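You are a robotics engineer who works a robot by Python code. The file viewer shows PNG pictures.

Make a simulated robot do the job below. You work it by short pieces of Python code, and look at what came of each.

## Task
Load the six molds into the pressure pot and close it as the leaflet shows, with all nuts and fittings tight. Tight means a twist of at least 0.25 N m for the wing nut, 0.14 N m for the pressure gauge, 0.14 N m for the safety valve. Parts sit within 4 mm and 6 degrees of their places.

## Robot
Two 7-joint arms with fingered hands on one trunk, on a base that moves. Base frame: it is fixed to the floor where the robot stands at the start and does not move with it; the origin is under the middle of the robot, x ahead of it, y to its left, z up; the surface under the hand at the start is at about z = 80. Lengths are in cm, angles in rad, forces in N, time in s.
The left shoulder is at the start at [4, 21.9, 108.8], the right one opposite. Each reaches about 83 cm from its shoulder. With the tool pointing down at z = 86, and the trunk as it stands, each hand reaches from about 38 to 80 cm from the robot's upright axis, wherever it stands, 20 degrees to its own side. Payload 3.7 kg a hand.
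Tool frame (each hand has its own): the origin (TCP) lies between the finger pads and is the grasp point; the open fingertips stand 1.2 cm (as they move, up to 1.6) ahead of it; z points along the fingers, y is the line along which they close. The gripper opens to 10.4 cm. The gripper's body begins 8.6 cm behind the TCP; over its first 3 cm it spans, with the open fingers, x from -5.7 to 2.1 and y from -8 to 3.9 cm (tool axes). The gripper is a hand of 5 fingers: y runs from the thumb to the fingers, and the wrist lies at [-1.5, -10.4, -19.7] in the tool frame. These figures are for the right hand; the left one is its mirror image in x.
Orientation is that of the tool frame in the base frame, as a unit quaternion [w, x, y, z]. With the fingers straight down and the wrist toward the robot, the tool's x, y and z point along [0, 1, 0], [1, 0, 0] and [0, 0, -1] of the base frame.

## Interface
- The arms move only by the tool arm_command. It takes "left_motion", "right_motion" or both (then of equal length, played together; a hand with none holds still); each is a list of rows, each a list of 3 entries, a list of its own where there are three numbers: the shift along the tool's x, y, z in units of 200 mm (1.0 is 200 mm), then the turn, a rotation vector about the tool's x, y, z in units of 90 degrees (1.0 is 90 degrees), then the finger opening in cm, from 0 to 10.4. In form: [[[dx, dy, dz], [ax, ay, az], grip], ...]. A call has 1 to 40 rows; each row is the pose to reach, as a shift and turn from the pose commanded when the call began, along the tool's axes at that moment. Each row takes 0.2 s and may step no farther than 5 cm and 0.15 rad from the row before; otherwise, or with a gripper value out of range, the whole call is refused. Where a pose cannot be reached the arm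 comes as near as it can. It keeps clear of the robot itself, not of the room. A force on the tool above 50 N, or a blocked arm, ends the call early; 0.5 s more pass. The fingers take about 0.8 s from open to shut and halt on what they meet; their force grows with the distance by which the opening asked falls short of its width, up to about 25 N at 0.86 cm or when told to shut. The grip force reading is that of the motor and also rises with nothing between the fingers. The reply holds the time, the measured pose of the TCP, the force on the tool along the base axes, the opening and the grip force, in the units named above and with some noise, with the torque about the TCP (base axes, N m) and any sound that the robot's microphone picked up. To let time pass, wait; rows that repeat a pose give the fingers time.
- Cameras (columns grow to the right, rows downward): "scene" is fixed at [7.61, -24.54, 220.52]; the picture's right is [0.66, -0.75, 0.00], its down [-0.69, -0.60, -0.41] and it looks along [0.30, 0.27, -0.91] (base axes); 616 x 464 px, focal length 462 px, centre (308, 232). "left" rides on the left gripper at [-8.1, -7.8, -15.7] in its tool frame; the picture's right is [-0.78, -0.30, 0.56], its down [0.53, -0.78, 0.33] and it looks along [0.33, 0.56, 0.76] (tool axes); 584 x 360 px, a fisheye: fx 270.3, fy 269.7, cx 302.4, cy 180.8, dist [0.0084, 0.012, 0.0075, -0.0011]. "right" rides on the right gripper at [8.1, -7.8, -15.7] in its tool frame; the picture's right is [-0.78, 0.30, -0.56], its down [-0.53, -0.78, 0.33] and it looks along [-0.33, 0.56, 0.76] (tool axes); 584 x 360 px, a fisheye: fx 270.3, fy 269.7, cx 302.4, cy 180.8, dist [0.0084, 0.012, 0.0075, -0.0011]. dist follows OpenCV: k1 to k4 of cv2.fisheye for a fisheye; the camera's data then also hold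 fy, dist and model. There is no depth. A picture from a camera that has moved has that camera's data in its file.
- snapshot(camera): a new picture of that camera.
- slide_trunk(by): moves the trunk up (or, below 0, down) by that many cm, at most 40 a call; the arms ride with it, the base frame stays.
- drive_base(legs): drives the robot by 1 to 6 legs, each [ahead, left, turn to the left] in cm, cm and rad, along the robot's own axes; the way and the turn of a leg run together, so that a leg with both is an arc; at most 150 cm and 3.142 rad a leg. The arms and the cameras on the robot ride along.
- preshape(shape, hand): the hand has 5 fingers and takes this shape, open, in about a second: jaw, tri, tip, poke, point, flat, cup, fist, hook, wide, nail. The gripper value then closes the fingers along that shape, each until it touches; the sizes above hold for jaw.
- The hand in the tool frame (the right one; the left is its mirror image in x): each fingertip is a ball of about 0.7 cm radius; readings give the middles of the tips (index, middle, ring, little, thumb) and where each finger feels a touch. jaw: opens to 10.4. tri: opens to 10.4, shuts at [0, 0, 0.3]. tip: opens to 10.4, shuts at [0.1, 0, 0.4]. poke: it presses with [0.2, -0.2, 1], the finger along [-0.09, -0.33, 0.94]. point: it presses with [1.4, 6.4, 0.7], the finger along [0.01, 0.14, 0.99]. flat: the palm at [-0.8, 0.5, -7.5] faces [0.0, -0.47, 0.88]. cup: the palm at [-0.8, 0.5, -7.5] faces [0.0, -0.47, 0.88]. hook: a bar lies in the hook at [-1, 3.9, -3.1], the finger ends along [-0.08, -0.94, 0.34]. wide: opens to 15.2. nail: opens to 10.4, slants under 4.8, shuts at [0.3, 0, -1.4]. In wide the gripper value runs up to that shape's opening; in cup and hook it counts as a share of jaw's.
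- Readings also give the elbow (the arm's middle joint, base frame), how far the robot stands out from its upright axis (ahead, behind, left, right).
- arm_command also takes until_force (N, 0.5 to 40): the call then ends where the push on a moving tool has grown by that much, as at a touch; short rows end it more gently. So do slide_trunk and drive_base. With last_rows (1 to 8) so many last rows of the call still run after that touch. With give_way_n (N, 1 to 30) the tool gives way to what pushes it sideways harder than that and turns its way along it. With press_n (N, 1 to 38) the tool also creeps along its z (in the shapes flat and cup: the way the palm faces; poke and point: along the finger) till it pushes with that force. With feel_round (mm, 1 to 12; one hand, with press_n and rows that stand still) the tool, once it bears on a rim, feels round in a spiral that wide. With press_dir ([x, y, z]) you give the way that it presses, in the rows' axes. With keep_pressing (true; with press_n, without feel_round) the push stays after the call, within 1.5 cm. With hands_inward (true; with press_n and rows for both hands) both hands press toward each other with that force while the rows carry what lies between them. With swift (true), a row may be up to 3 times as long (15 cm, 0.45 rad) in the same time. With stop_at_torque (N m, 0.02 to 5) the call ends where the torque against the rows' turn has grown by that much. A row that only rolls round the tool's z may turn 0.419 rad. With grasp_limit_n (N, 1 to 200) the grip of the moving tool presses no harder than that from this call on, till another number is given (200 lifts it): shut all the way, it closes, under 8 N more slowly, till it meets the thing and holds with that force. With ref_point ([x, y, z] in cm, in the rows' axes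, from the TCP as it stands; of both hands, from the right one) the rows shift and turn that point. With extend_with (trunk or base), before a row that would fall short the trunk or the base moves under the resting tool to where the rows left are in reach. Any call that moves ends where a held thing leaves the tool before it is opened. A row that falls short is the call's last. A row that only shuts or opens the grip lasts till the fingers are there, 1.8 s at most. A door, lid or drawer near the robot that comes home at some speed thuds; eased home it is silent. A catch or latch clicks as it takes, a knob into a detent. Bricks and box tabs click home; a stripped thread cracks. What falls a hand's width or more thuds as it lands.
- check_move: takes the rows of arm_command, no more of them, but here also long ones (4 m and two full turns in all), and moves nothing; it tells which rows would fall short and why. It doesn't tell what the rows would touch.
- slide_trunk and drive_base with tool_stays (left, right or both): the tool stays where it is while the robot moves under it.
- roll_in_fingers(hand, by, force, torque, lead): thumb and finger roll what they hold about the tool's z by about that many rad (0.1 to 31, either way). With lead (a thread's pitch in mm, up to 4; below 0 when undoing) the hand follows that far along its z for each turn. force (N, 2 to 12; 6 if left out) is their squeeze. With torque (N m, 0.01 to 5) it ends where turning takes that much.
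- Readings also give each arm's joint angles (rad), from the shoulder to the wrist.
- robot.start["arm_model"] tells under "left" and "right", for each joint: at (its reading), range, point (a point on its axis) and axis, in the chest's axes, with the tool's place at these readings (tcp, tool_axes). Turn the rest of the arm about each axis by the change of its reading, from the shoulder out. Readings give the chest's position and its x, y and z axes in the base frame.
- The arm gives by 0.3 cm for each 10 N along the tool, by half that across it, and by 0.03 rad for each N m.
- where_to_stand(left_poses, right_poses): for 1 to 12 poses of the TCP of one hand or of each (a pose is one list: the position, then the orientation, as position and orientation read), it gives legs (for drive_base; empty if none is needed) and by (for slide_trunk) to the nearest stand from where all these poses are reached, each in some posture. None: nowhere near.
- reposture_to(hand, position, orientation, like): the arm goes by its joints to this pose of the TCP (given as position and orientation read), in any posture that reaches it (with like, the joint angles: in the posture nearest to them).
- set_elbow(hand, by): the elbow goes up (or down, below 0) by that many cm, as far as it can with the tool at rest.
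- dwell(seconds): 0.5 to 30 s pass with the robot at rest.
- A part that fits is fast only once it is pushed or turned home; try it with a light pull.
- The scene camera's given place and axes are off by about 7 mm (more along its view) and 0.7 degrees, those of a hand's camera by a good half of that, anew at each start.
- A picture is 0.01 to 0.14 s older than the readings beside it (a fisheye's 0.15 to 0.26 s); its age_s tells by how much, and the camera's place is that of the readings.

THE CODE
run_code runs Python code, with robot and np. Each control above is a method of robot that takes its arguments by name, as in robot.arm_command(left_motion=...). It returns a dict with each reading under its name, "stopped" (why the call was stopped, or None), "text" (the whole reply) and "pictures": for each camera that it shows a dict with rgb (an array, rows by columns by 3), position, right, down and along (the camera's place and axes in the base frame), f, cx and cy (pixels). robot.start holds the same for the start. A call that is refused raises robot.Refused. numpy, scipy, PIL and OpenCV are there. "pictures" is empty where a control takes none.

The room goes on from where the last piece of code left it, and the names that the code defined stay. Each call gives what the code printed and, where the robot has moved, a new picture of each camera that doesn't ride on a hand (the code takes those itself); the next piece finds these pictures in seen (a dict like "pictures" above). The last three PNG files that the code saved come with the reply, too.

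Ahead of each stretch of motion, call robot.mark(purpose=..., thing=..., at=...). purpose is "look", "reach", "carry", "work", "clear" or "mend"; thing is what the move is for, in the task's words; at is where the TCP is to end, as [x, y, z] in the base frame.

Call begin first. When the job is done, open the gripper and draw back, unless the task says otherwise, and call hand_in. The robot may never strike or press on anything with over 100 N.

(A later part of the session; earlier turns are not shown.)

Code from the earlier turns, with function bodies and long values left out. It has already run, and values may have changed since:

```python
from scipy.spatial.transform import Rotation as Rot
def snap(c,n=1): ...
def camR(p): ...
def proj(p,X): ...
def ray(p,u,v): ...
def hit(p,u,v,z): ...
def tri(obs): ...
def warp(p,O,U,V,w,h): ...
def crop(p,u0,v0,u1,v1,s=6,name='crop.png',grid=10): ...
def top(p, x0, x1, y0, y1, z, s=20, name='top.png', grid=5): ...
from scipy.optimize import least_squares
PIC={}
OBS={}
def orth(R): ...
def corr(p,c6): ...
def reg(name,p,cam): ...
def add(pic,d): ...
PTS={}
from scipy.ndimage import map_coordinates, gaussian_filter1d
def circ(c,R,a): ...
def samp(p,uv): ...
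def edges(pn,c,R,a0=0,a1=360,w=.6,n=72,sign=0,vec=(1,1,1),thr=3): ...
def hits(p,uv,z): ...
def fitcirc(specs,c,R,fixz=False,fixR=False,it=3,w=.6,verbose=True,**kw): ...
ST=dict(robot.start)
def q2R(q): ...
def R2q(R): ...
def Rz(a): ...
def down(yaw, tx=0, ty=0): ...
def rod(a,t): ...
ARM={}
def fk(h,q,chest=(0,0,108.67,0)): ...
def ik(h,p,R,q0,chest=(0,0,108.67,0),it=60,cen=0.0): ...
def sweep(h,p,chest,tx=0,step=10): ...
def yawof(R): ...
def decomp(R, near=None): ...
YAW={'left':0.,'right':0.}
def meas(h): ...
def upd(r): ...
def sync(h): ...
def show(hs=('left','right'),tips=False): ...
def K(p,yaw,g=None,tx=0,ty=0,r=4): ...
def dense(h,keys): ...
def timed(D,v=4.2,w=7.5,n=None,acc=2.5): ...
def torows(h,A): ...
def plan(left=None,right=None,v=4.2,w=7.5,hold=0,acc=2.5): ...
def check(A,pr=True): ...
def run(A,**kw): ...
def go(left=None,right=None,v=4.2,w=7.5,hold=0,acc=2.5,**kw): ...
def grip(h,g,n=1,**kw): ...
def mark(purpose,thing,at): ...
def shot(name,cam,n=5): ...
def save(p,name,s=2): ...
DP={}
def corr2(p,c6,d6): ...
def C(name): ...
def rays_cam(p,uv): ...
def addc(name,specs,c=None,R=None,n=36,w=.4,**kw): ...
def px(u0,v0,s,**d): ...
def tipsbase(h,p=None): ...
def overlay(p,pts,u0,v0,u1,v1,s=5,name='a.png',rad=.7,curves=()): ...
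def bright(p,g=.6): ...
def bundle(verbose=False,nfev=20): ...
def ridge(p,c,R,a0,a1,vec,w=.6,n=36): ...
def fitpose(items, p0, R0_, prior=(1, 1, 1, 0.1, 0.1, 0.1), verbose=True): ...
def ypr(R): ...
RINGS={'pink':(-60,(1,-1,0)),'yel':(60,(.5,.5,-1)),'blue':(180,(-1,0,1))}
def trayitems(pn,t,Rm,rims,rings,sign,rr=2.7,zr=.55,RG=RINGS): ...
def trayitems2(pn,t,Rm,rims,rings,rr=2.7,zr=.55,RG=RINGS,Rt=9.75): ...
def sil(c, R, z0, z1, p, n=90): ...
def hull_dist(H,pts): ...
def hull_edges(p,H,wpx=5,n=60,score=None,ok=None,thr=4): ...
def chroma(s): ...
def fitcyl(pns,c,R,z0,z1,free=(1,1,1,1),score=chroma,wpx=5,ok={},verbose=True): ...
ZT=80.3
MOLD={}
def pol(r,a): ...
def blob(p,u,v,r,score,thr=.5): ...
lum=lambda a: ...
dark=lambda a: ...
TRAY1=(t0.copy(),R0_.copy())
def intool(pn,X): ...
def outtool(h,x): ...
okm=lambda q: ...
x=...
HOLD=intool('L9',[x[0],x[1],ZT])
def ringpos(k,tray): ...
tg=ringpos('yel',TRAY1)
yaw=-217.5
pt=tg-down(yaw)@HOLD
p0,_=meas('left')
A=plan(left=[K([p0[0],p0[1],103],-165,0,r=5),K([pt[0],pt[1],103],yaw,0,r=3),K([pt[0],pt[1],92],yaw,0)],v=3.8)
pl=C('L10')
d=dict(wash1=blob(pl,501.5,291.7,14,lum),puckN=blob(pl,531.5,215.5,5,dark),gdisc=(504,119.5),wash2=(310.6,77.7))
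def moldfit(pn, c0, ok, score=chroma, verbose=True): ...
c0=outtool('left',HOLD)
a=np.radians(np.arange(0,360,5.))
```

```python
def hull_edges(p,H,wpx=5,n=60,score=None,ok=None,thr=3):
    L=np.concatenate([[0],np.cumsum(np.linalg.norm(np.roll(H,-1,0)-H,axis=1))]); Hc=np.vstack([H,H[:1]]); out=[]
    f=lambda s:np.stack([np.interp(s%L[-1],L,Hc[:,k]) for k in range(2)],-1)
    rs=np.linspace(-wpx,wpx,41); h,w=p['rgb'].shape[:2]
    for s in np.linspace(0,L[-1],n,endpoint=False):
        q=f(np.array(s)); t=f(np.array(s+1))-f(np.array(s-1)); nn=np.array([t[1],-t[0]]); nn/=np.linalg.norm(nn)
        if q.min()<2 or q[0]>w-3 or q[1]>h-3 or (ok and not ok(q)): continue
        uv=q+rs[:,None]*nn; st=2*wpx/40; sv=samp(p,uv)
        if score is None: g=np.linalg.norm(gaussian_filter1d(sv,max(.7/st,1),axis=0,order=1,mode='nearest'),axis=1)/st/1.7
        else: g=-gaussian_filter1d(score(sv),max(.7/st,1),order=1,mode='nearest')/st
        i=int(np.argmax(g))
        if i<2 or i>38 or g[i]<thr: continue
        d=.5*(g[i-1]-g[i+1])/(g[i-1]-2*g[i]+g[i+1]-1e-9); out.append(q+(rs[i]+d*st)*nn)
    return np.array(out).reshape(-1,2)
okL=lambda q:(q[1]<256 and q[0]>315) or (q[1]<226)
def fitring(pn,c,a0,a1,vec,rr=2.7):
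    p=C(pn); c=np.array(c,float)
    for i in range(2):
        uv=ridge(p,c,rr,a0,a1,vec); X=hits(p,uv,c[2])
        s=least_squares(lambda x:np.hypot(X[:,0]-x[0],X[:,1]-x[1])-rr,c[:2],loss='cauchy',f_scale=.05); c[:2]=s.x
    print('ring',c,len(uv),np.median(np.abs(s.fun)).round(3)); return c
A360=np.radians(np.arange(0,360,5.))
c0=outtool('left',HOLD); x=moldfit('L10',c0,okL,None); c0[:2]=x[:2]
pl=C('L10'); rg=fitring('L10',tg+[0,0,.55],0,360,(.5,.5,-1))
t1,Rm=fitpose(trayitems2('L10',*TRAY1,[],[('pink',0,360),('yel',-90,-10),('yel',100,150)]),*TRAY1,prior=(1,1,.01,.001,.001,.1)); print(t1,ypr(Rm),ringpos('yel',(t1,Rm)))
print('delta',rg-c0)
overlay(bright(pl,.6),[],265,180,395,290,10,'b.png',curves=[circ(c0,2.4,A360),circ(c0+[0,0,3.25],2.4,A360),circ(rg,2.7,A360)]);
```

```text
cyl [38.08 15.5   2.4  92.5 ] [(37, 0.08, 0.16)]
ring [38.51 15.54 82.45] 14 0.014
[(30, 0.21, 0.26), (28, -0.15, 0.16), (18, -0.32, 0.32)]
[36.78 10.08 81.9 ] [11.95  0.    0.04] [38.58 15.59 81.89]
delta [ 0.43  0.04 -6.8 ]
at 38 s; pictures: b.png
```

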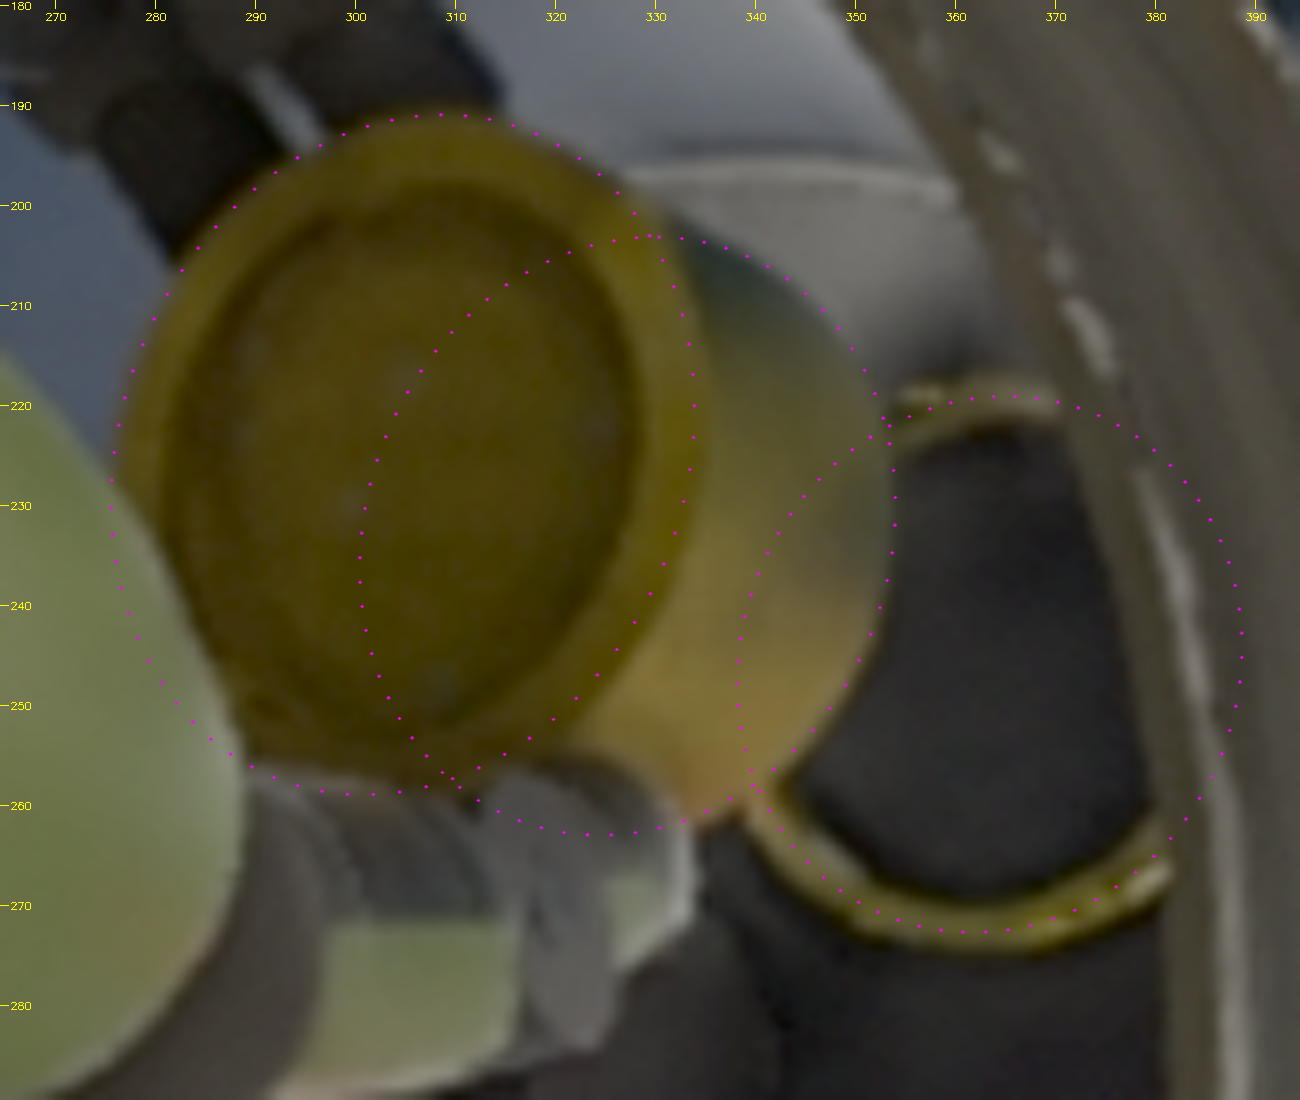

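```python
sync('left'); p0,_=meas('left'); y0=YAW['left']; q=p0[:2]+[.35,.05]
go(left=[K([*q,89],y0,0,r=1),K([*q,83.9],y0,0)],v=1.2,until_force=3.5)
show('left',True)
pl=shot('L11','left'); save(bright(pl,.7),'a.png'); ps=shot('S11','scene'); crop(bright(ps,.7),225,220,335,330,10,'b.png');
```

```text
t 42.4 stopped: stopped in row 10 (left hand): the force on the tool changed by as much as was asked; the commanded pose now lies on the row's line, as far along as the tool got | base [0.07, -0.17, 0.002] chest z 108.47
left p [38.36 15.52 84.5 ] ypt [-217.3   -0.1    0.2] cmd-p [0. 0. 0.] F [-0.5, 0.7, 0.4] T [0.01, 0.0, 0.0] w 4.01 gf 13.8 q [ 1.9   0.35 -2.15  1.66  2.16 -1.68 -2.7 ] elb [33.09, 31.47, 117.15]
  tips [[-0.93, 2.7, 0.38], [0.87, 2.75, 0.38], [2.55, -0.43, -6.61], [3.73, -0.55, -7.11], [0.04, -3.08, 0.27]]
  >> left_touch: [[-0.79, 2.2, 0.47], [0.71, 2.13, 0.39], -, -, [0.12, -2.62, 0.26]]
  >> left joints allow a turn about the tool's z of: [0.524, -2.443]
  >> stopped in row 10 (left hand): the force on the tool changed by as much as was asked; the commanded pose now lies on the row's line, as far along as the tool got
at 42 s; pictures: scene, a.png, b.png
```

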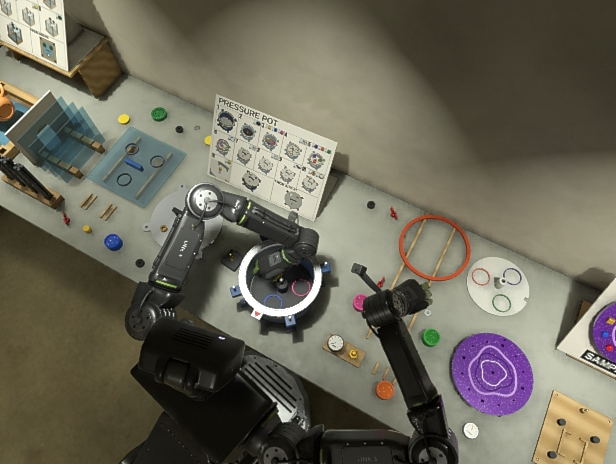

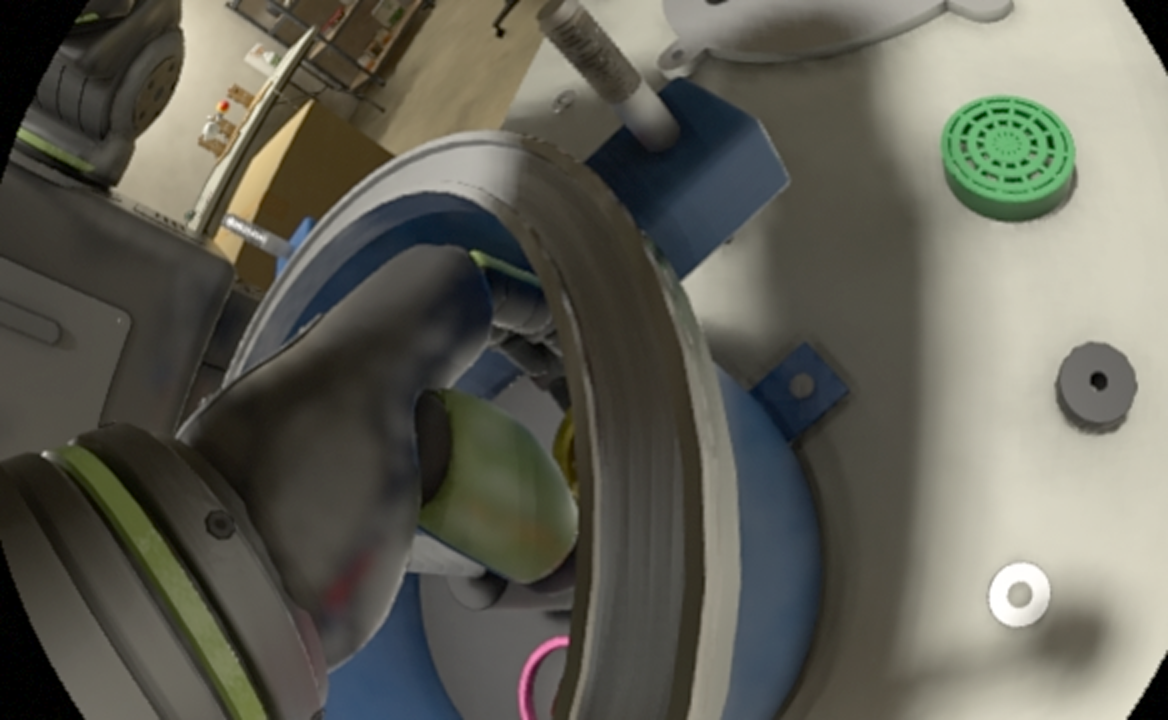

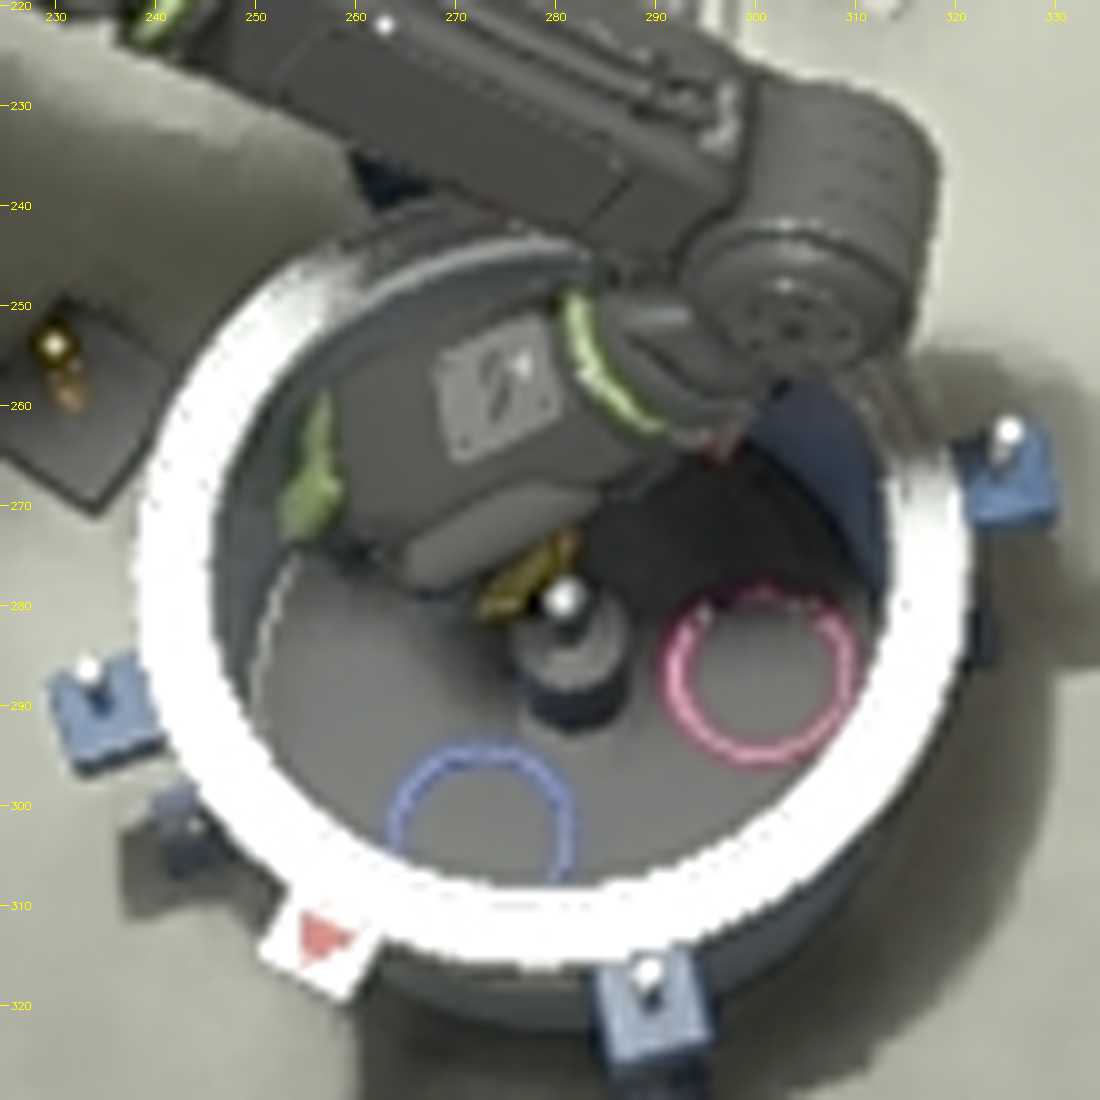

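```python
sync('left'); p0,_=meas('left'); y0=YAW['left']
m=MOLD['blue']; tg=ringpos('blue',TRAY1)
keys=[K([p0[0],p0[1],104],y0,5.7,r=5),K([24,42,103],-160,6.4,r=12),K([m[0],m[1],97],-120,6.6,r=5),K([m[0],m[1],90.5],-120,6.6)]
A=plan(left=keys+[K([m[0],m[1],82.6],-120,6.6,r=0),K([m[0],m[1],100],-120,6.6),K([24,35,103],-110,6.6),K([*tg[:2],103],-97.5,6.6),K([*tg[:2],84.4],-97.5,6.6)])
if check(A):
    mark('clear','yellow mold',[p0[0],p0[1],104])
    grip('left',5.7)
    mark('reach','blue mold',[m[0],m[1],82.6])
    go(left=keys); show('left')
    pl=shot('L12','left'); save(bright(pl,.8),'a.png'); ps=shot('S12','scene'); crop(ps,225,220,335,330,10,'b.png')
    x=fitcyl(['L12'],m,2.4,ZT,83.55,free=(1,1,0,0),score=None)
```

```text
45 rows; left hand would fall short: row 11, 12, 13, 14, 15, 16, 17, 18, 19, 20, 21, 22, 23, 24, 25, 26, 27, 28, 29 (row 11: joint 3, 6 at its end (1 is at the shoulder); short by 3.8 cm and 0.122 rad; another posture of the arm reaches the last pose; with extend_with the robot looks for a place from which the rows are in reach)
left fingertips at the last pose, as now bent (base frame): [[29.9, 6.3, 83.9], [31.5, 6.1, 83.9], [33.6, 9.1, 90.9], [34.8, 8.9, 91.4], [31.5, 12.0, 84.0]]
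at 42 s; pictures: scene
```

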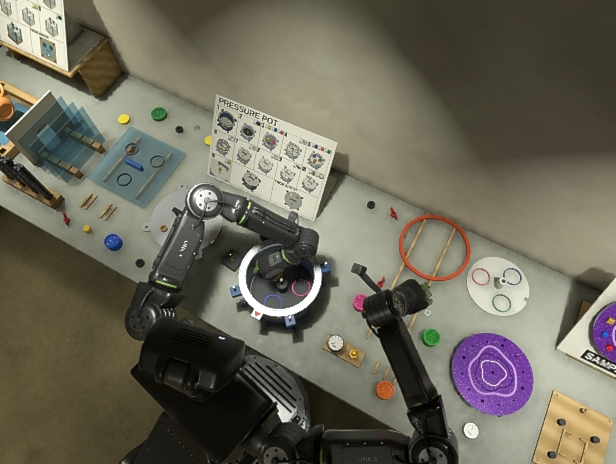

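```python
def chk(left=None,right=None,full=False):
    A=plan(left,right); n=len(next(iter(A.values()))); idx=np.unique(np.linspace(0,n-1,min(n,40)).round().astype(int))
    try: r=robot.check_move(**{h+'_motion':torows(h,a[idx]) for h,a in A.items()})
    except robot.Refused as e: return 'REFUSED '+str(e)
    t=r['text'].split('\n')
    if 'every row' in t[0]: return 'ok %d'%n
    out=[]
    for line in t:
        if 'fall short' in line:
            import re
            rows=[int(x) for x in re.findall(r'\d+',line.split('(')[0])]; h=line.split()[0]
            out.append(f"{h} rows {rows[0]}-{rows[-1]}/{len(idx)} from {A[h][idx[rows[0]-1]][:4].round(0)} to {A[h][idx[rows[-1]-1]][:4].round(0)} "+line[line.index('('):][:(400 if full else 95)])
    return ' | '.join(out)
for yw in [-180,-160,-140,-100,-60,-20]:
    for via in ([24,42],[30,42]):
        keys=[K([p0[0],p0[1],104],y0,5.7,r=5),K([*via,101],(y0+yw)/2,6.4,r=12),K([m[0],m[1],94],yw,6.6,r=5),K([m[0],m[1],82.6],yw,6.6,r=0),K([m[0],m[1],94],yw,6.6),K([*via,103],(yw-97)/2,6.6,r=12),K([*tg[:2],103],-97.5,6.6),K([*tg[:2],84.4],-97.5,6.6)]
        print(yw,via,chk(keys))
```

```text
-180 [24, 42] left rows 10-28/40 from [  27.   36.  102. -203.] to [  24.   40.  102. -136.] (row 10: joint 3, 6 at its end (1 is at the shoulder); short by 1.0 cm and 0.017 rad; another p
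-180 [30, 42] left rows 10-28/40 from [  31.   37.  101. -202.] to [  29.   40.  102. -137.] (row 10: joint 3, 6 at its end (1 is at the shoulder); short by 0.8 cm and 0.0 rad; another pos
-160 [24, 42] left rows 10-28/40 from [  27.   36.  102. -196.] to [  24.   40.  102. -127.] (row 10: joint 3, 6 at its end (1 is at the shoulder); short by 1.0 cm and 0.017 rad; another p
-160 [30, 42] left rows 10-28/40 from [  31.   37.  101. -194.] to [  29.   40.  102. -127.] (row 10: joint 3, 6 at its end (1 is at the shoulder); short by 0.7 cm and 0.017 rad; another p
-140 [24, 42] left rows 10-28/40 from [  28.   36.  102. -188.] to [  24.   40.  102. -118.] (row 10: joint 3, 6 at its end (1 is at the shoulder); short by 0.8 cm and 0.017 rad; another p
-140 [30, 42] left rows 10-27/40 from [  31.   37.  102. -186.] to [  27.   44.  102. -121.] (row 10: joint 3, 6 at its end (1 is at the shoulder); short by 0.5 cm and 0.017 rad; another p
-100 [24, 42] left rows 11-29/40 from [  25.   40.  101. -162.] to [ 24.  39. 102. -98.] (row 11: joint 3, 6 at its end (1 is at the shoulder); short by 5.0 cm and 0.157 rad; another p
-100 [30, 42] left rows 11-28/40 from [  30.   40.  101. -161.] to [ 27.  44. 101. -99.] (row 11: joint 3, 6 at its end (1 is at the shoulder); short by 3.1 cm and 0.105 rad; another p
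-60 [24, 42] left rows 12-29/40 from [  26.   39.  101. -147.] to [ 23.  43. 102. -77.] (row 12: joint 3, 6 at its end (1 is at the shoulder); short by 2.6 cm and 0.122 rad; another p
-60 [30, 42] left rows 13-28/40 from [  29.   42.  101. -138.] to [ 25.  48. 100. -73.] (row 13: joint 3, 6 at its end (1 is at the shoulder); short by 1.0 cm and 0.035 rad; another p
-20 [24, 42] left rows 12-40/40 from [  26.   39.  101. -131.] to [ 31.   9.  84. -98.] (row 12: joint 3, 6 at its end (1 is at the shoulder); short by 0.4 cm and 0.017 rad; another p
-20 [30, 42] left rows 14-40/40 from [  28.   44.  100. -110.] to [ 31.   9.  84. -98.] (row 14: joint 6 at its end (1 is at the shoulder); short by 0.5 cm and 0.035 rad; another post
at 42 s; pictures: scene
```

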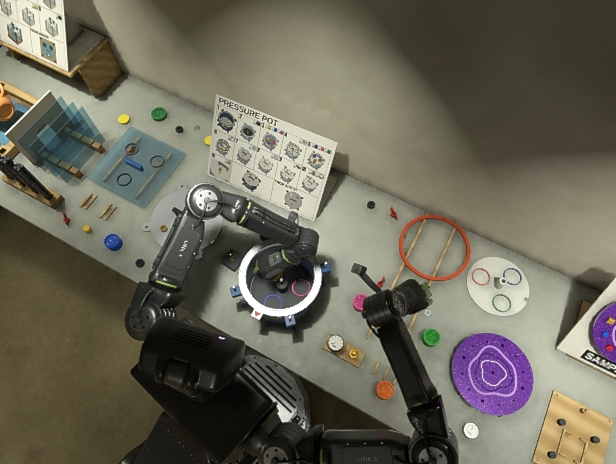

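```python
for yw in [-160,-130,-100]:
  for y1 in [-170,-140,-110]:
    for via in ([34,26],):
        keys=[K([p0[0],p0[1],103],y0,5.7,r=4),K([*via,103],y1,6,r=8),K([20,50,98],(y1+yw)/2,6.4,r=12),K([m[0],m[1],94],yw,6.6,r=5),K([m[0],m[1],82.6],yw,6.6,r=0),K([m[0],m[1],94],yw,6.6),K([26,36,103],(yw-97)/2,6.6,r=12),K([*tg[:2],103],-97.5,6.6),K([*tg[:2],84.4],-97.5,6.6)]
        print(yw,y1,via,chk(keys))
def chest(): 
    return (*ST['chest position'],np.degrees(ST['robot x, y, heading'][2]))
def family(h,p,R,ch=None,n=40,seed=0):
    rng=np.random.default_rng(seed); m_=ARM[h]; out=[]
    for i in range(n):
        q,e,a=ik(h,np.array(p,float),R,rng.uniform(m_['lo'],m_['hi']),ch or chest(),it=80,cen=.15)
        if e<.2 and a<.01 and not any(np.abs(q-o).max()<.35 for o in out): out.append(q)
    return out
for yw in [-160,-130,-100,0,60]:
    print(yw)
    for q in family('left',[m[0],m[1],90],down(yw),n=25): print('  ',q,fk('left',q,chest())[2][3].round(0))
```

```text
-160 -170 [34, 26] left rows 13-29/40 from [  26.   40.  100. -167.] to [  24.   39.  102. -132.] (row 13: joint 3, 6 at its end (1 is at the shoulder); short by 3.7 cm and 0.017 rad; another p
-160 -140 [34, 26] left rows 16-30/40 from [  25.   41.  100. -146.] to [  25.   36.  102. -129.] (row 16: joint 3, 6 at its end (1 is at the shoulder); short by 3.7 cm and 0.017 rad; another p
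-160 -110 [34, 26] left rows 18-30/40 from [  23.   45.   99. -130.] to [  24.   40.  101. -133.] (row 18: joint 6 at its end (1 is at the shoulder); short by 7.2 cm and 0.122 rad; another post
-130 -170 [34, 26] left rows 13-29/40 from [  26.   39.  100. -159.] to [  24.   39.  101. -116.] (row 13: joint 3, 6 at its end (1 is at the shoulder); short by 2.8 cm and 0.035 rad; another p
-130 -140 [34, 26] left rows 16-30/40 from [  25.   41.  100. -137.] to [  25.   36.  102. -114.] (row 16: joint 3, 6 at its end (1 is at the shoulder); short by 2.8 cm and 0.0 rad; another pos
-130 -110 [34, 26] ok 53
-100 -170 [34, 26] left rows 13-29/40 from [  27.   39.  100. -152.] to [ 24.  39. 101. -99.] (row 13: joint 3, 6 at its end (1 is at the shoulder); short by 1.1 cm and 0.017 rad; another p
-100 -140 [34, 26] left rows 15-30/40 from [  26.   40.  100. -129.] to [ 24.  39. 101. -99.] (row 15: joint 3, 6 at its end (1 is at the shoulder); short by 0.3 cm and 0.0 rad; another pos
-100 -110 [34, 26] ok 53
-160
   [ 0.44  2.06 -0.99  1.56 -1.14  1.77 -0.11] [ -1.  50. 121.]
   [ 2.4   0.57  2.    1.56 -0.04  1.2  -0.9 ] [ 22.  40. 127.]
   [ 1.51  0.42  1.5   1.56  0.98  1.61 -1.67] [ 32.  36. 107.]
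   [ 1.35  0.43  1.41  1.56 -2.02 -1.75  1.39] [ 31.  37. 103.]
   [-0.1   2.28 -0.94  1.56  2.36 -1.45  2.81] [  7.  47. 128.]
   [ 2.75  0.72  2.14  1.56  2.67 -1.29  2.59] [ 14.  44. 129.]
   [ 1.92  0.44  1.74  1.56  0.57  1.33 -1.39] [ 30.  37. 118.]
-130
   [ 2.36  0.7   1.93  1.37  0.2   1.49 -0.62] [ 21.  43. 124.]
   [ 1.78  0.59  1.65  1.37  0.79  1.74 -1.07] [ 29.  41. 114.]
   [ 0.67  1.98 -1.11  1.37  2.16 -1.89 -2.87] [ -2.  51. 118.]
   [ 0.45  2.03 -1.05  1.37 -0.88  1.8   0.21] [ -1.  51. 120.]
   [ 2.83  0.86  2.09  1.37  2.84 -1.51  2.92] [ 11.  47. 127.]
   [ 1.68  0.59  1.59  1.37 -2.25 -1.81  2.01] [ 29.  41. 111.]
   [-0.99  2.5  -1.31  1.37 -2.71 -1.55  2.34] [ 24.  42. 121.]
-100
   [ 0.88  2.   -1.29  1.27 -0.81  1.84  0.66] [ -4.  51. 116.]
   [ 2.1   0.76  1.74  1.27  0.72  1.78 -0.48] [ 23.  45. 119.]
   [ 0.78  2.01 -1.26  1.27  2.39 -1.8  -2.51] [ -4.  51. 117.]
   [ 2.51  0.83  1.87  1.27  0.33  1.62 -0.2 ] [ 16.  46. 124.]
   [ 1.93  0.75  1.68  1.27 -2.28 -1.87  2.57] [ 25.  45. 116.]
   [-0.92  2.36 -1.36  1.27 -2.54 -1.72  2.74] [ 21.  45. 121.]
0
   [ 2.66  0.73  1.49  1.77 -1.86 -1.3  -2.48] [ 14.  44. 128.]
   [-0.78  0.71  1.65  1.77 -1.64  1.76  2.47] [-12.  44.  93.]
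   [ 0.16  2.44 -1.64  1.77 -2.42 -0.85 -2.16] [  0.  43. 131.]
   [-0.38  2.41 -1.65  1.77 -1.92 -1.22 -2.45] [ 12.  44. 129.]
   [-0.92  0.71  1.64  1.77  1.58 -1.65 -0.66] [-14.  44.  95.]
   [ 1.09  2.47 -1.57  1.77 -0.64  0.81  2.04] [-17.  43. 119.]
   [ 2.32  2.43 -1.5   1.77 -1.62  1.73  2.48] [-13.  44.  93.]
   [2.12 0.76 1.5  1.77 1.61 1.72 0.61] [ 22.  45. 120.]
60
   [ 2.62  0.49  1.61  2.18 -1.23 -0.74 -2.08] [ 17.  38. 132.]
   [-0.84  0.61  1.56  2.18 -2.22  1.67 -2.68] [-15.  42.  92.]
   [ 2.09  2.53 -1.57  2.18  1.01 -1.52  0.56] [-18.  42.  96.]
   [1.85 0.49 1.55 2.18 2.08 1.41 1.4 ] [ 30.  38. 116.]
   [-0.82  0.61  1.56  2.18  0.92 -1.69  0.44] [-14.  42.  92.]
at 42 s; pictures: scene
```

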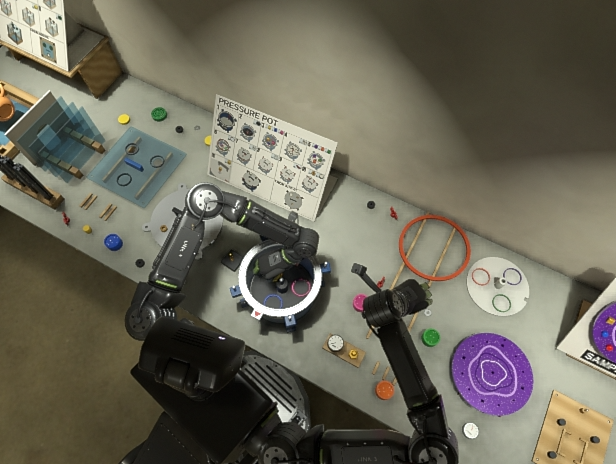

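```python
sync('left'); p0,_=meas('left'); y0=YAW['left']; yw=-100
keys=[K([p0[0],p0[1],103],y0,5.7,r=4),K([34,26,103],-110,6,r=8),K([20,50,98],-105,6.4,r=12),K([m[0],m[1],95],yw,6.6,r=3),K([m[0],m[1],90.5],yw,6.6)]
print(chk(keys))
mark('clear','yellow mold',[p0[0],p0[1],103])
grip('left',5.7)
mark('reach','blue mold',[m[0],m[1],82.6])
go(left=keys); show('left')
pl=shot('L12','left'); save(bright(pl,.8),'a.png'); ps=shot('S12','scene'); crop(ps,225,220,335,330,10,'b.png')
x=fitcyl(['L12'],m,2.4,ZT,83.55,free=(1,1,0,0),score=None)
```

```text
ok 31
t 51.4 stopped: None | base [0.07, -0.17, 0.002] chest z 108.43
left p [12.27 61.98 90.47] ypt [-100.2   -0.1    0.4] cmd-p [-0.1  -0.17  0.03] F [-0.4, 0.8, -0.7] T [0.0, -0.03, 0.02] w 6.56 gf 0.0 q [ 0.95  2.   -1.29  1.28  2.31 -1.87 -2.45] elb [-5.18, 51.4, 115.6]
  >> left joints allow a turn about the tool's z of: [0.698, -2.094]
cyl [11.92 61.98  2.4  83.55] [(60, 0.13, 0.15)]
at 51 s; pictures: scene, a.png, b.png
```

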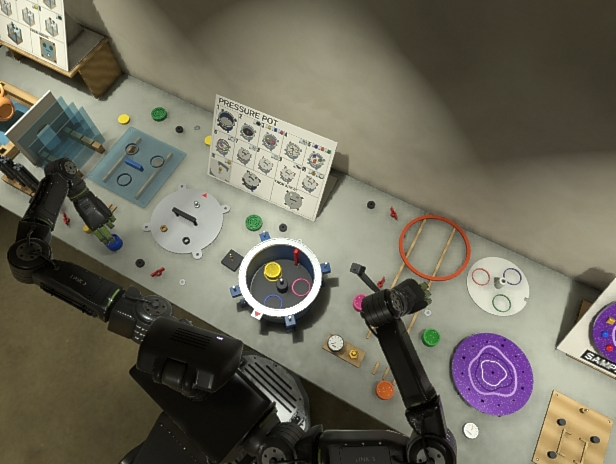

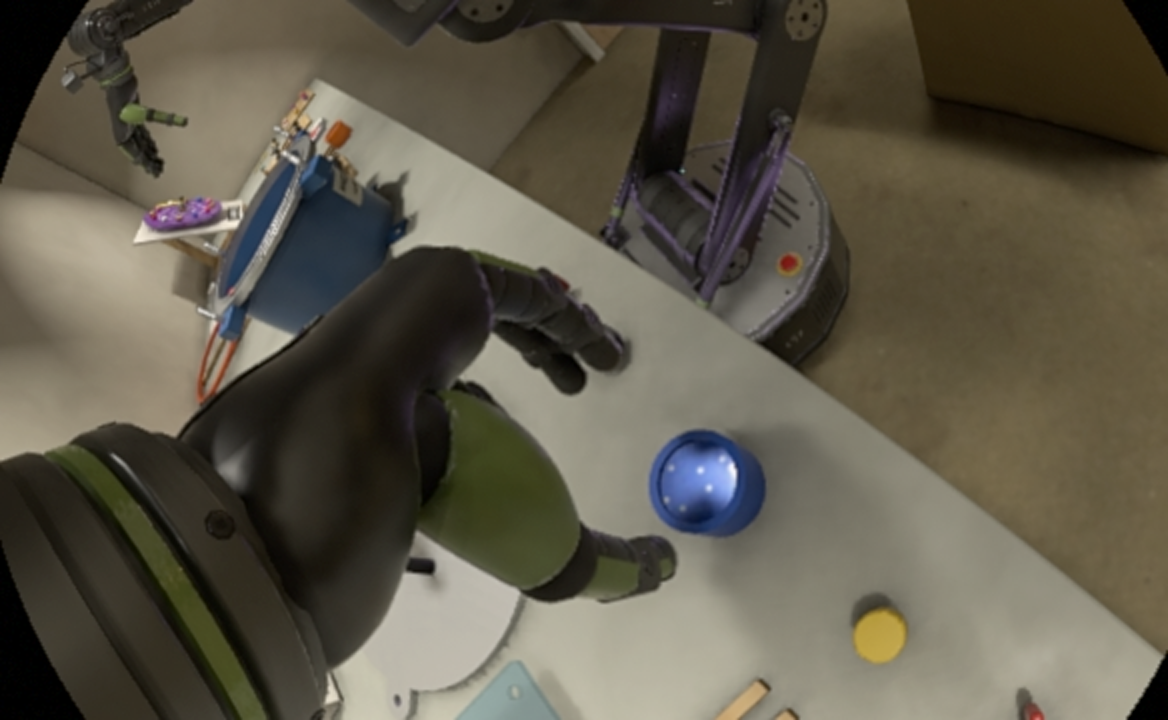

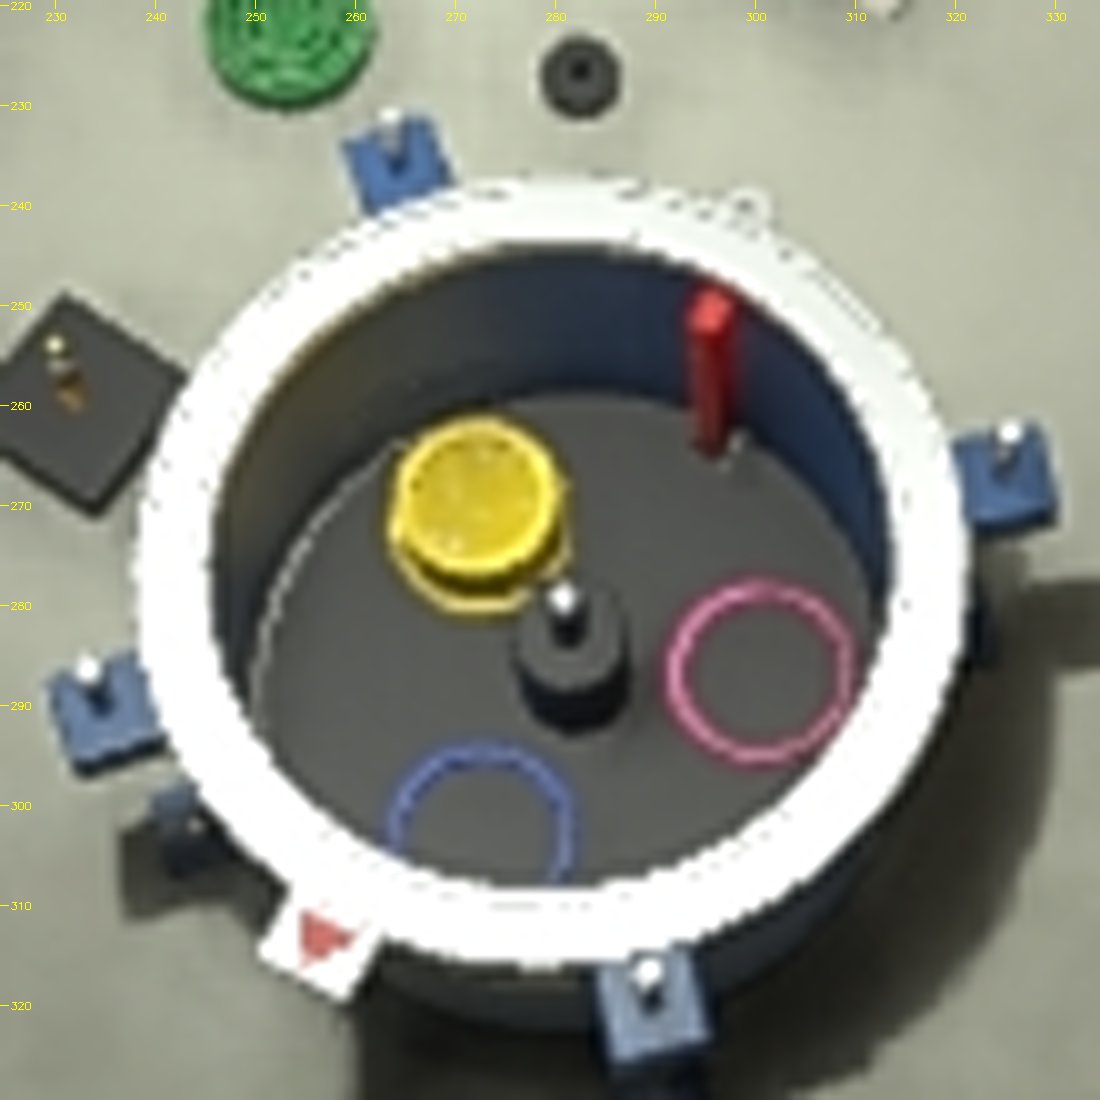

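```python
OFF={'left':np.array([-8.1,-7.8,-15.7]),'right':np.array([8.1,-7.8,-15.7])}
MNT={}
def mounts():
    for h in OFF: MNT[h]=orth(np.mean([camR(p)@p['tool'][1] for p in PIC.values() if p['cam']==h],0))
mounts()
def tcpcam(pn):
    p=PIC[pn]; q=corr2(p,np.zeros(6),DP.get(pn)); R=orth(camR(q)).T@MNT[p['cam']]
    return q['position']-R@OFF[p['cam']],R
for pn in PIC:
    if PIC[pn]['cam']=='left':
        q=PIC[pn]; R=orth(camR(q)).T@MNT['left']; print(pn,q['position']-R@OFF['left']-q['tool'][0],np.degrees(Rot.from_matrix(R@q['tool'][1].T).as_rotvec()))
t,R=tcpcam('L12'); d=np.array([x[0],x[1],0])-t; print('delta',d)
sync('left'); p0,_=meas('left')
go(left=[K([p0[0]+d[0],p0[1]+d[1],82.7],-100,6.4)],v=3); show('left')
grip('left',0); show('left',True)
zg=meas('left')[0][2]
tg=ringpos('blue',TRAY1); sync('left'); p0,_=meas('left')
keys=[K([p0[0],p0[1],96],-100,0,r=6),K([26,36,103],-99,0,r=12),K([*tg[:2],103],-97.5,0,r=3),K([*tg[:2],92],-97.5,0)]
r=chk(keys); print(r)
if r.startswith('ok'):
    mark('carry','blue mold',[*tg[:2],84.4]); go(left=keys,v=3.8); show('left')
    pl=shot('L13','left'); save(bright(pl,.7),'a.png')
    t,R=tcpcam('L13'); c0=t+R@np.array([0,0,zg-ZT]); x=moldfit('L13',c0,okL,None); c0[:2]=x[:2]; print('in tool',(c0-t)@R)
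    overlay(bright(pl,.6),[],265,180,395,290,10,'b.png',curves=[circ(c0,2.4,A360),circ(c0+[0,0,3.25],2.4,A360),circ(tg+[0,0,.55],2.7,A360)])
```

```text
L0 [ 0.01  0.01 -0.11] [-0.09 -0.16  0.01]
L1 [-0.21  0.06 -0.01] [ 0.08 -0.03 -0.04]
L2 [-0.08  0.09 -0.06] [ 0.08 -0.02 -0.  ]
L3 [-0.19  0.04 -0.04] [ 0.06 -0.07 -0.07]
L4 [-0.1   0.05  0.01] [-0.06 -0.06 -0.1 ]
L5 [-0.17 -0.04 -0.08] [ 0.06  0.07 -0.07]
L6 [-0.17  0.17 -0.1 ] [ 0.08 -0.14 -0.09]
L7 [-0.1  -0.08 -0.03] [ 0.03 -0.06 -0.03]
L8 [-0.12 -0.06  0.01] [-0.05 -0.04 -0.04]
L9 [-0.27 -0.01 -0.04] [-0.06  0.03  0.07]
L10 [-0.07 -0.01  0.14] [0.   0.01 0.07]
L11 [-0.02  0.1  -0.05] [-0.07 -0.04  0.11]
L12 [-0.3   0.04 -0.06] [-0.04  0.12  0.19]
delta [ -0.05  -0.04 -90.41]
t 52.9 stopped: None | base [0.07, -0.17, 0.002] chest z 108.43
left p [12.17 61.84 82.63] ypt [-99.5   0.1  -0.1] cmd-p [0.05 0.1  0.07] F [-0.1, 0.1, 1.2] T [0.02, 0.0, 0.0] w 6.48 gf 0.0 q [ 0.97  1.93 -1.52  1.28  2.33 -1.68 -2.53] elb [-3.47, 52.51, 113.74]
  >> left joints allow a turn about the tool's z of: [0.873, -3.316]
t 54.6 stopped: None | base [0.07, -0.17, 0.002] chest z 108.43
left p [12.17 61.84 82.65] ypt [-99.5   0.1  -0.1] cmd-p [0.05 0.1  0.05] F [0.6, -0.6, 0.8] T [-0.01, 0.0, 0.0] w 4.17 gf 14.0 q [ 0.97  1.93 -1.52  1.28  2.33 -1.67 -2.53] elb [-3.47, 52.51, 113.74]
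  tips [[-0.91, 2.73, 0.39], [0.79, 2.73, 0.34], [2.52, -0.66, -6.13], [3.63, -0.66, -6.6], [0.02, -3.08, 0.33]]
  >> left_mean force: [0.03, 0.15, 0.05]
  >> left_touch: [[-0.74, 2.18, 0.45], [0.82, 2.17, 0.41], -, -, [0.04, -2.67, 0.31]]
  >> right_mean force: [-0.15, 0.14, 0.03]
  >> left joints allow a turn about the tool's z of: [0.873, -3.316]
ok 22
t 60.4 stopped: None | base [0.07, -0.17, 0.002] chest z 108.53
left p [30.89  8.77 91.9 ] ypt [-97.6   0.2   0.1] cmd-p [0.11 0.03 0.1 ] F [0.1, 0.5, 0.2] T [0.0, 0.0, 0.02] w 4.11 gf 14.3 q [-0.86  2.33  0.87  2.26  2.34 -0.65 -0.79] elb [22.16, 43.75, 122.48]
  >> left_touch: [[-0.76, 2.3, 0.42], [0.69, 2.19, 0.45], -, -, [0.01, -2.58, 0.32]]
  >> left joints allow a turn about the tool's z of: [0.873, -0.524]
cyl [30.59  9.    2.4  92.79] [(30, -0.31, 0.32)]
in tool [-0.17 -0.15  2.35]
at 60 s; pictures: scene, a.png, b.png
```

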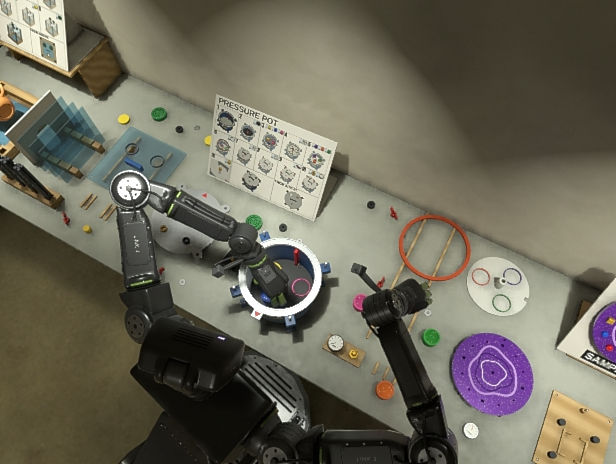

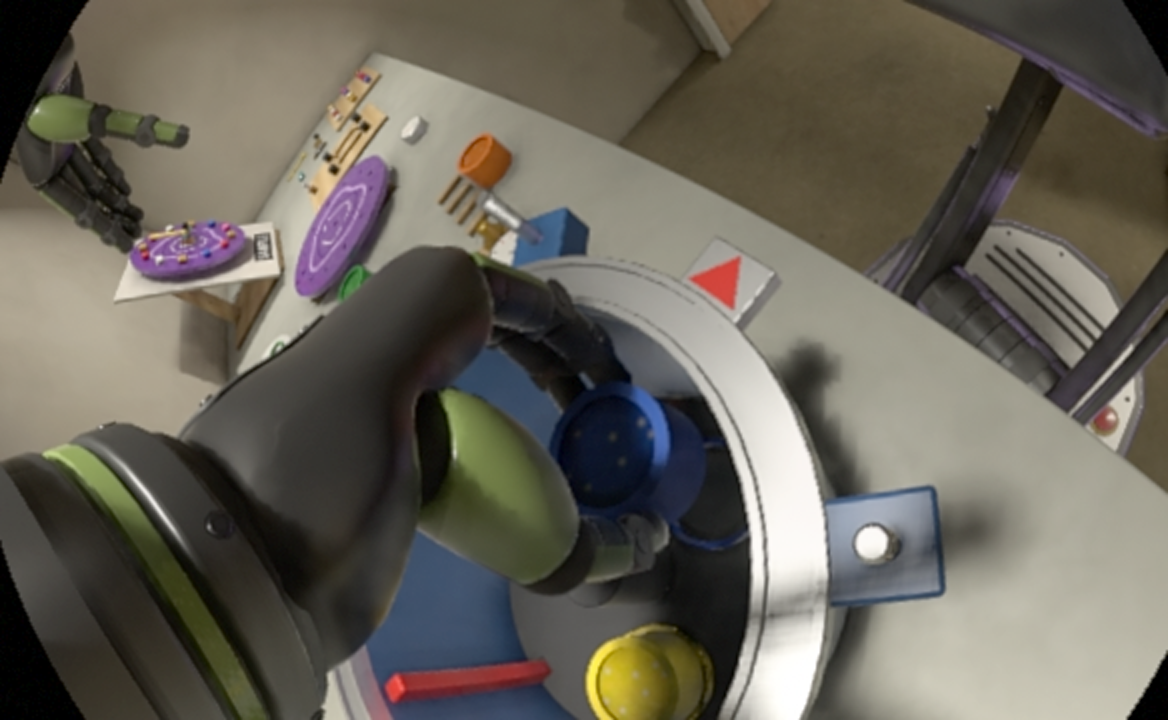

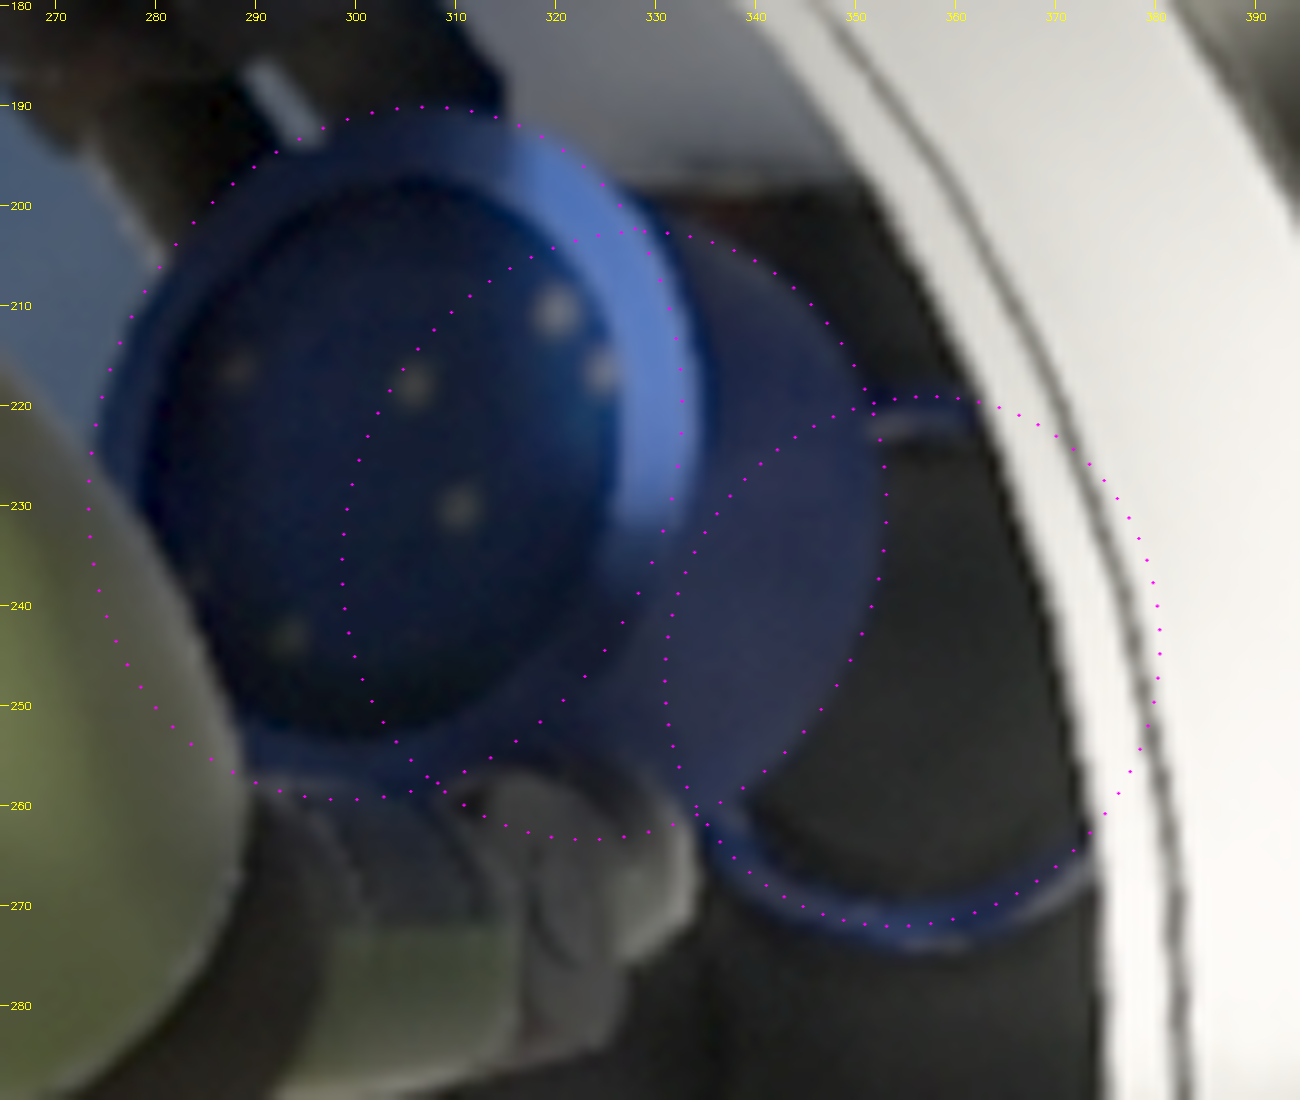

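```python
rg=fitring('L13',tg+[0,0,.55],0,360,(-1,0,1)); print(tg,rg-c0)
d=((rg+tg)/2-c0)[:2]; print(d,'seat z',zg-ZT+81.9)
sync('left'); p0,_=meas('left'); y0=YAW['left']; q=p0[:2]+d
keys=[K([*q,89],y0,0,r=1),K([*q,83.7],y0,0)]
r=chk(keys); print(r)
if r.startswith('ok') and np.abs(d).max()<.7:
    go(left=keys,v=1.2,until_force=3.5); show('left',True)
    pl=shot('L14','left'); save(bright(pl,.7),'a.png')
```

```text
ring [30.92  8.86 82.45] 12 0.016
[31.   8.8 81.9] [ 0.33 -0.14 -7.09]
[ 0.37 -0.17] seat z 84.25000000000001
ok 5
t 64.5 stopped: stopped in row 10 (left hand): the force on the tool changed by as much as was asked; the commanded pose now lies on the row's line, as far along as the tool got | base [0.07, -0.17, 0.002] chest z 108.53
left p [31.16  8.55 84.29] ypt [-97.6  -0.1  -0.4] cmd-p [0. 0. 0.] F [-0.9, 0.0, 1.6] T [0.06, 0.02, 0.05] w 4.09 gf 14.1 q [-1.04  2.4   0.77  2.23  2.19 -0.46 -0.82] elb [25.58, 42.34, 119.63]
  tips [[-0.89, 2.66, 0.35], [0.86, 2.65, 0.38], [2.53, -0.42, -6.59], [3.66, -0.65, -6.98], [0.02, -3.08, 0.33]]
  >> left_touch: [[-0.77, 2.2, 0.36], [0.66, 2.15, 0.43], -, -, [-0.01, -2.63, 0.36]]
  >> left joints allow a turn about the tool's z of: [0.698, -0.175]
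  >> stopped in row 10 (left hand): the force on the tool changed by as much as was asked; the commanded pose now lies on the row's line, as far along as the tool got
at 64 s; pictures: scene, a.png
```

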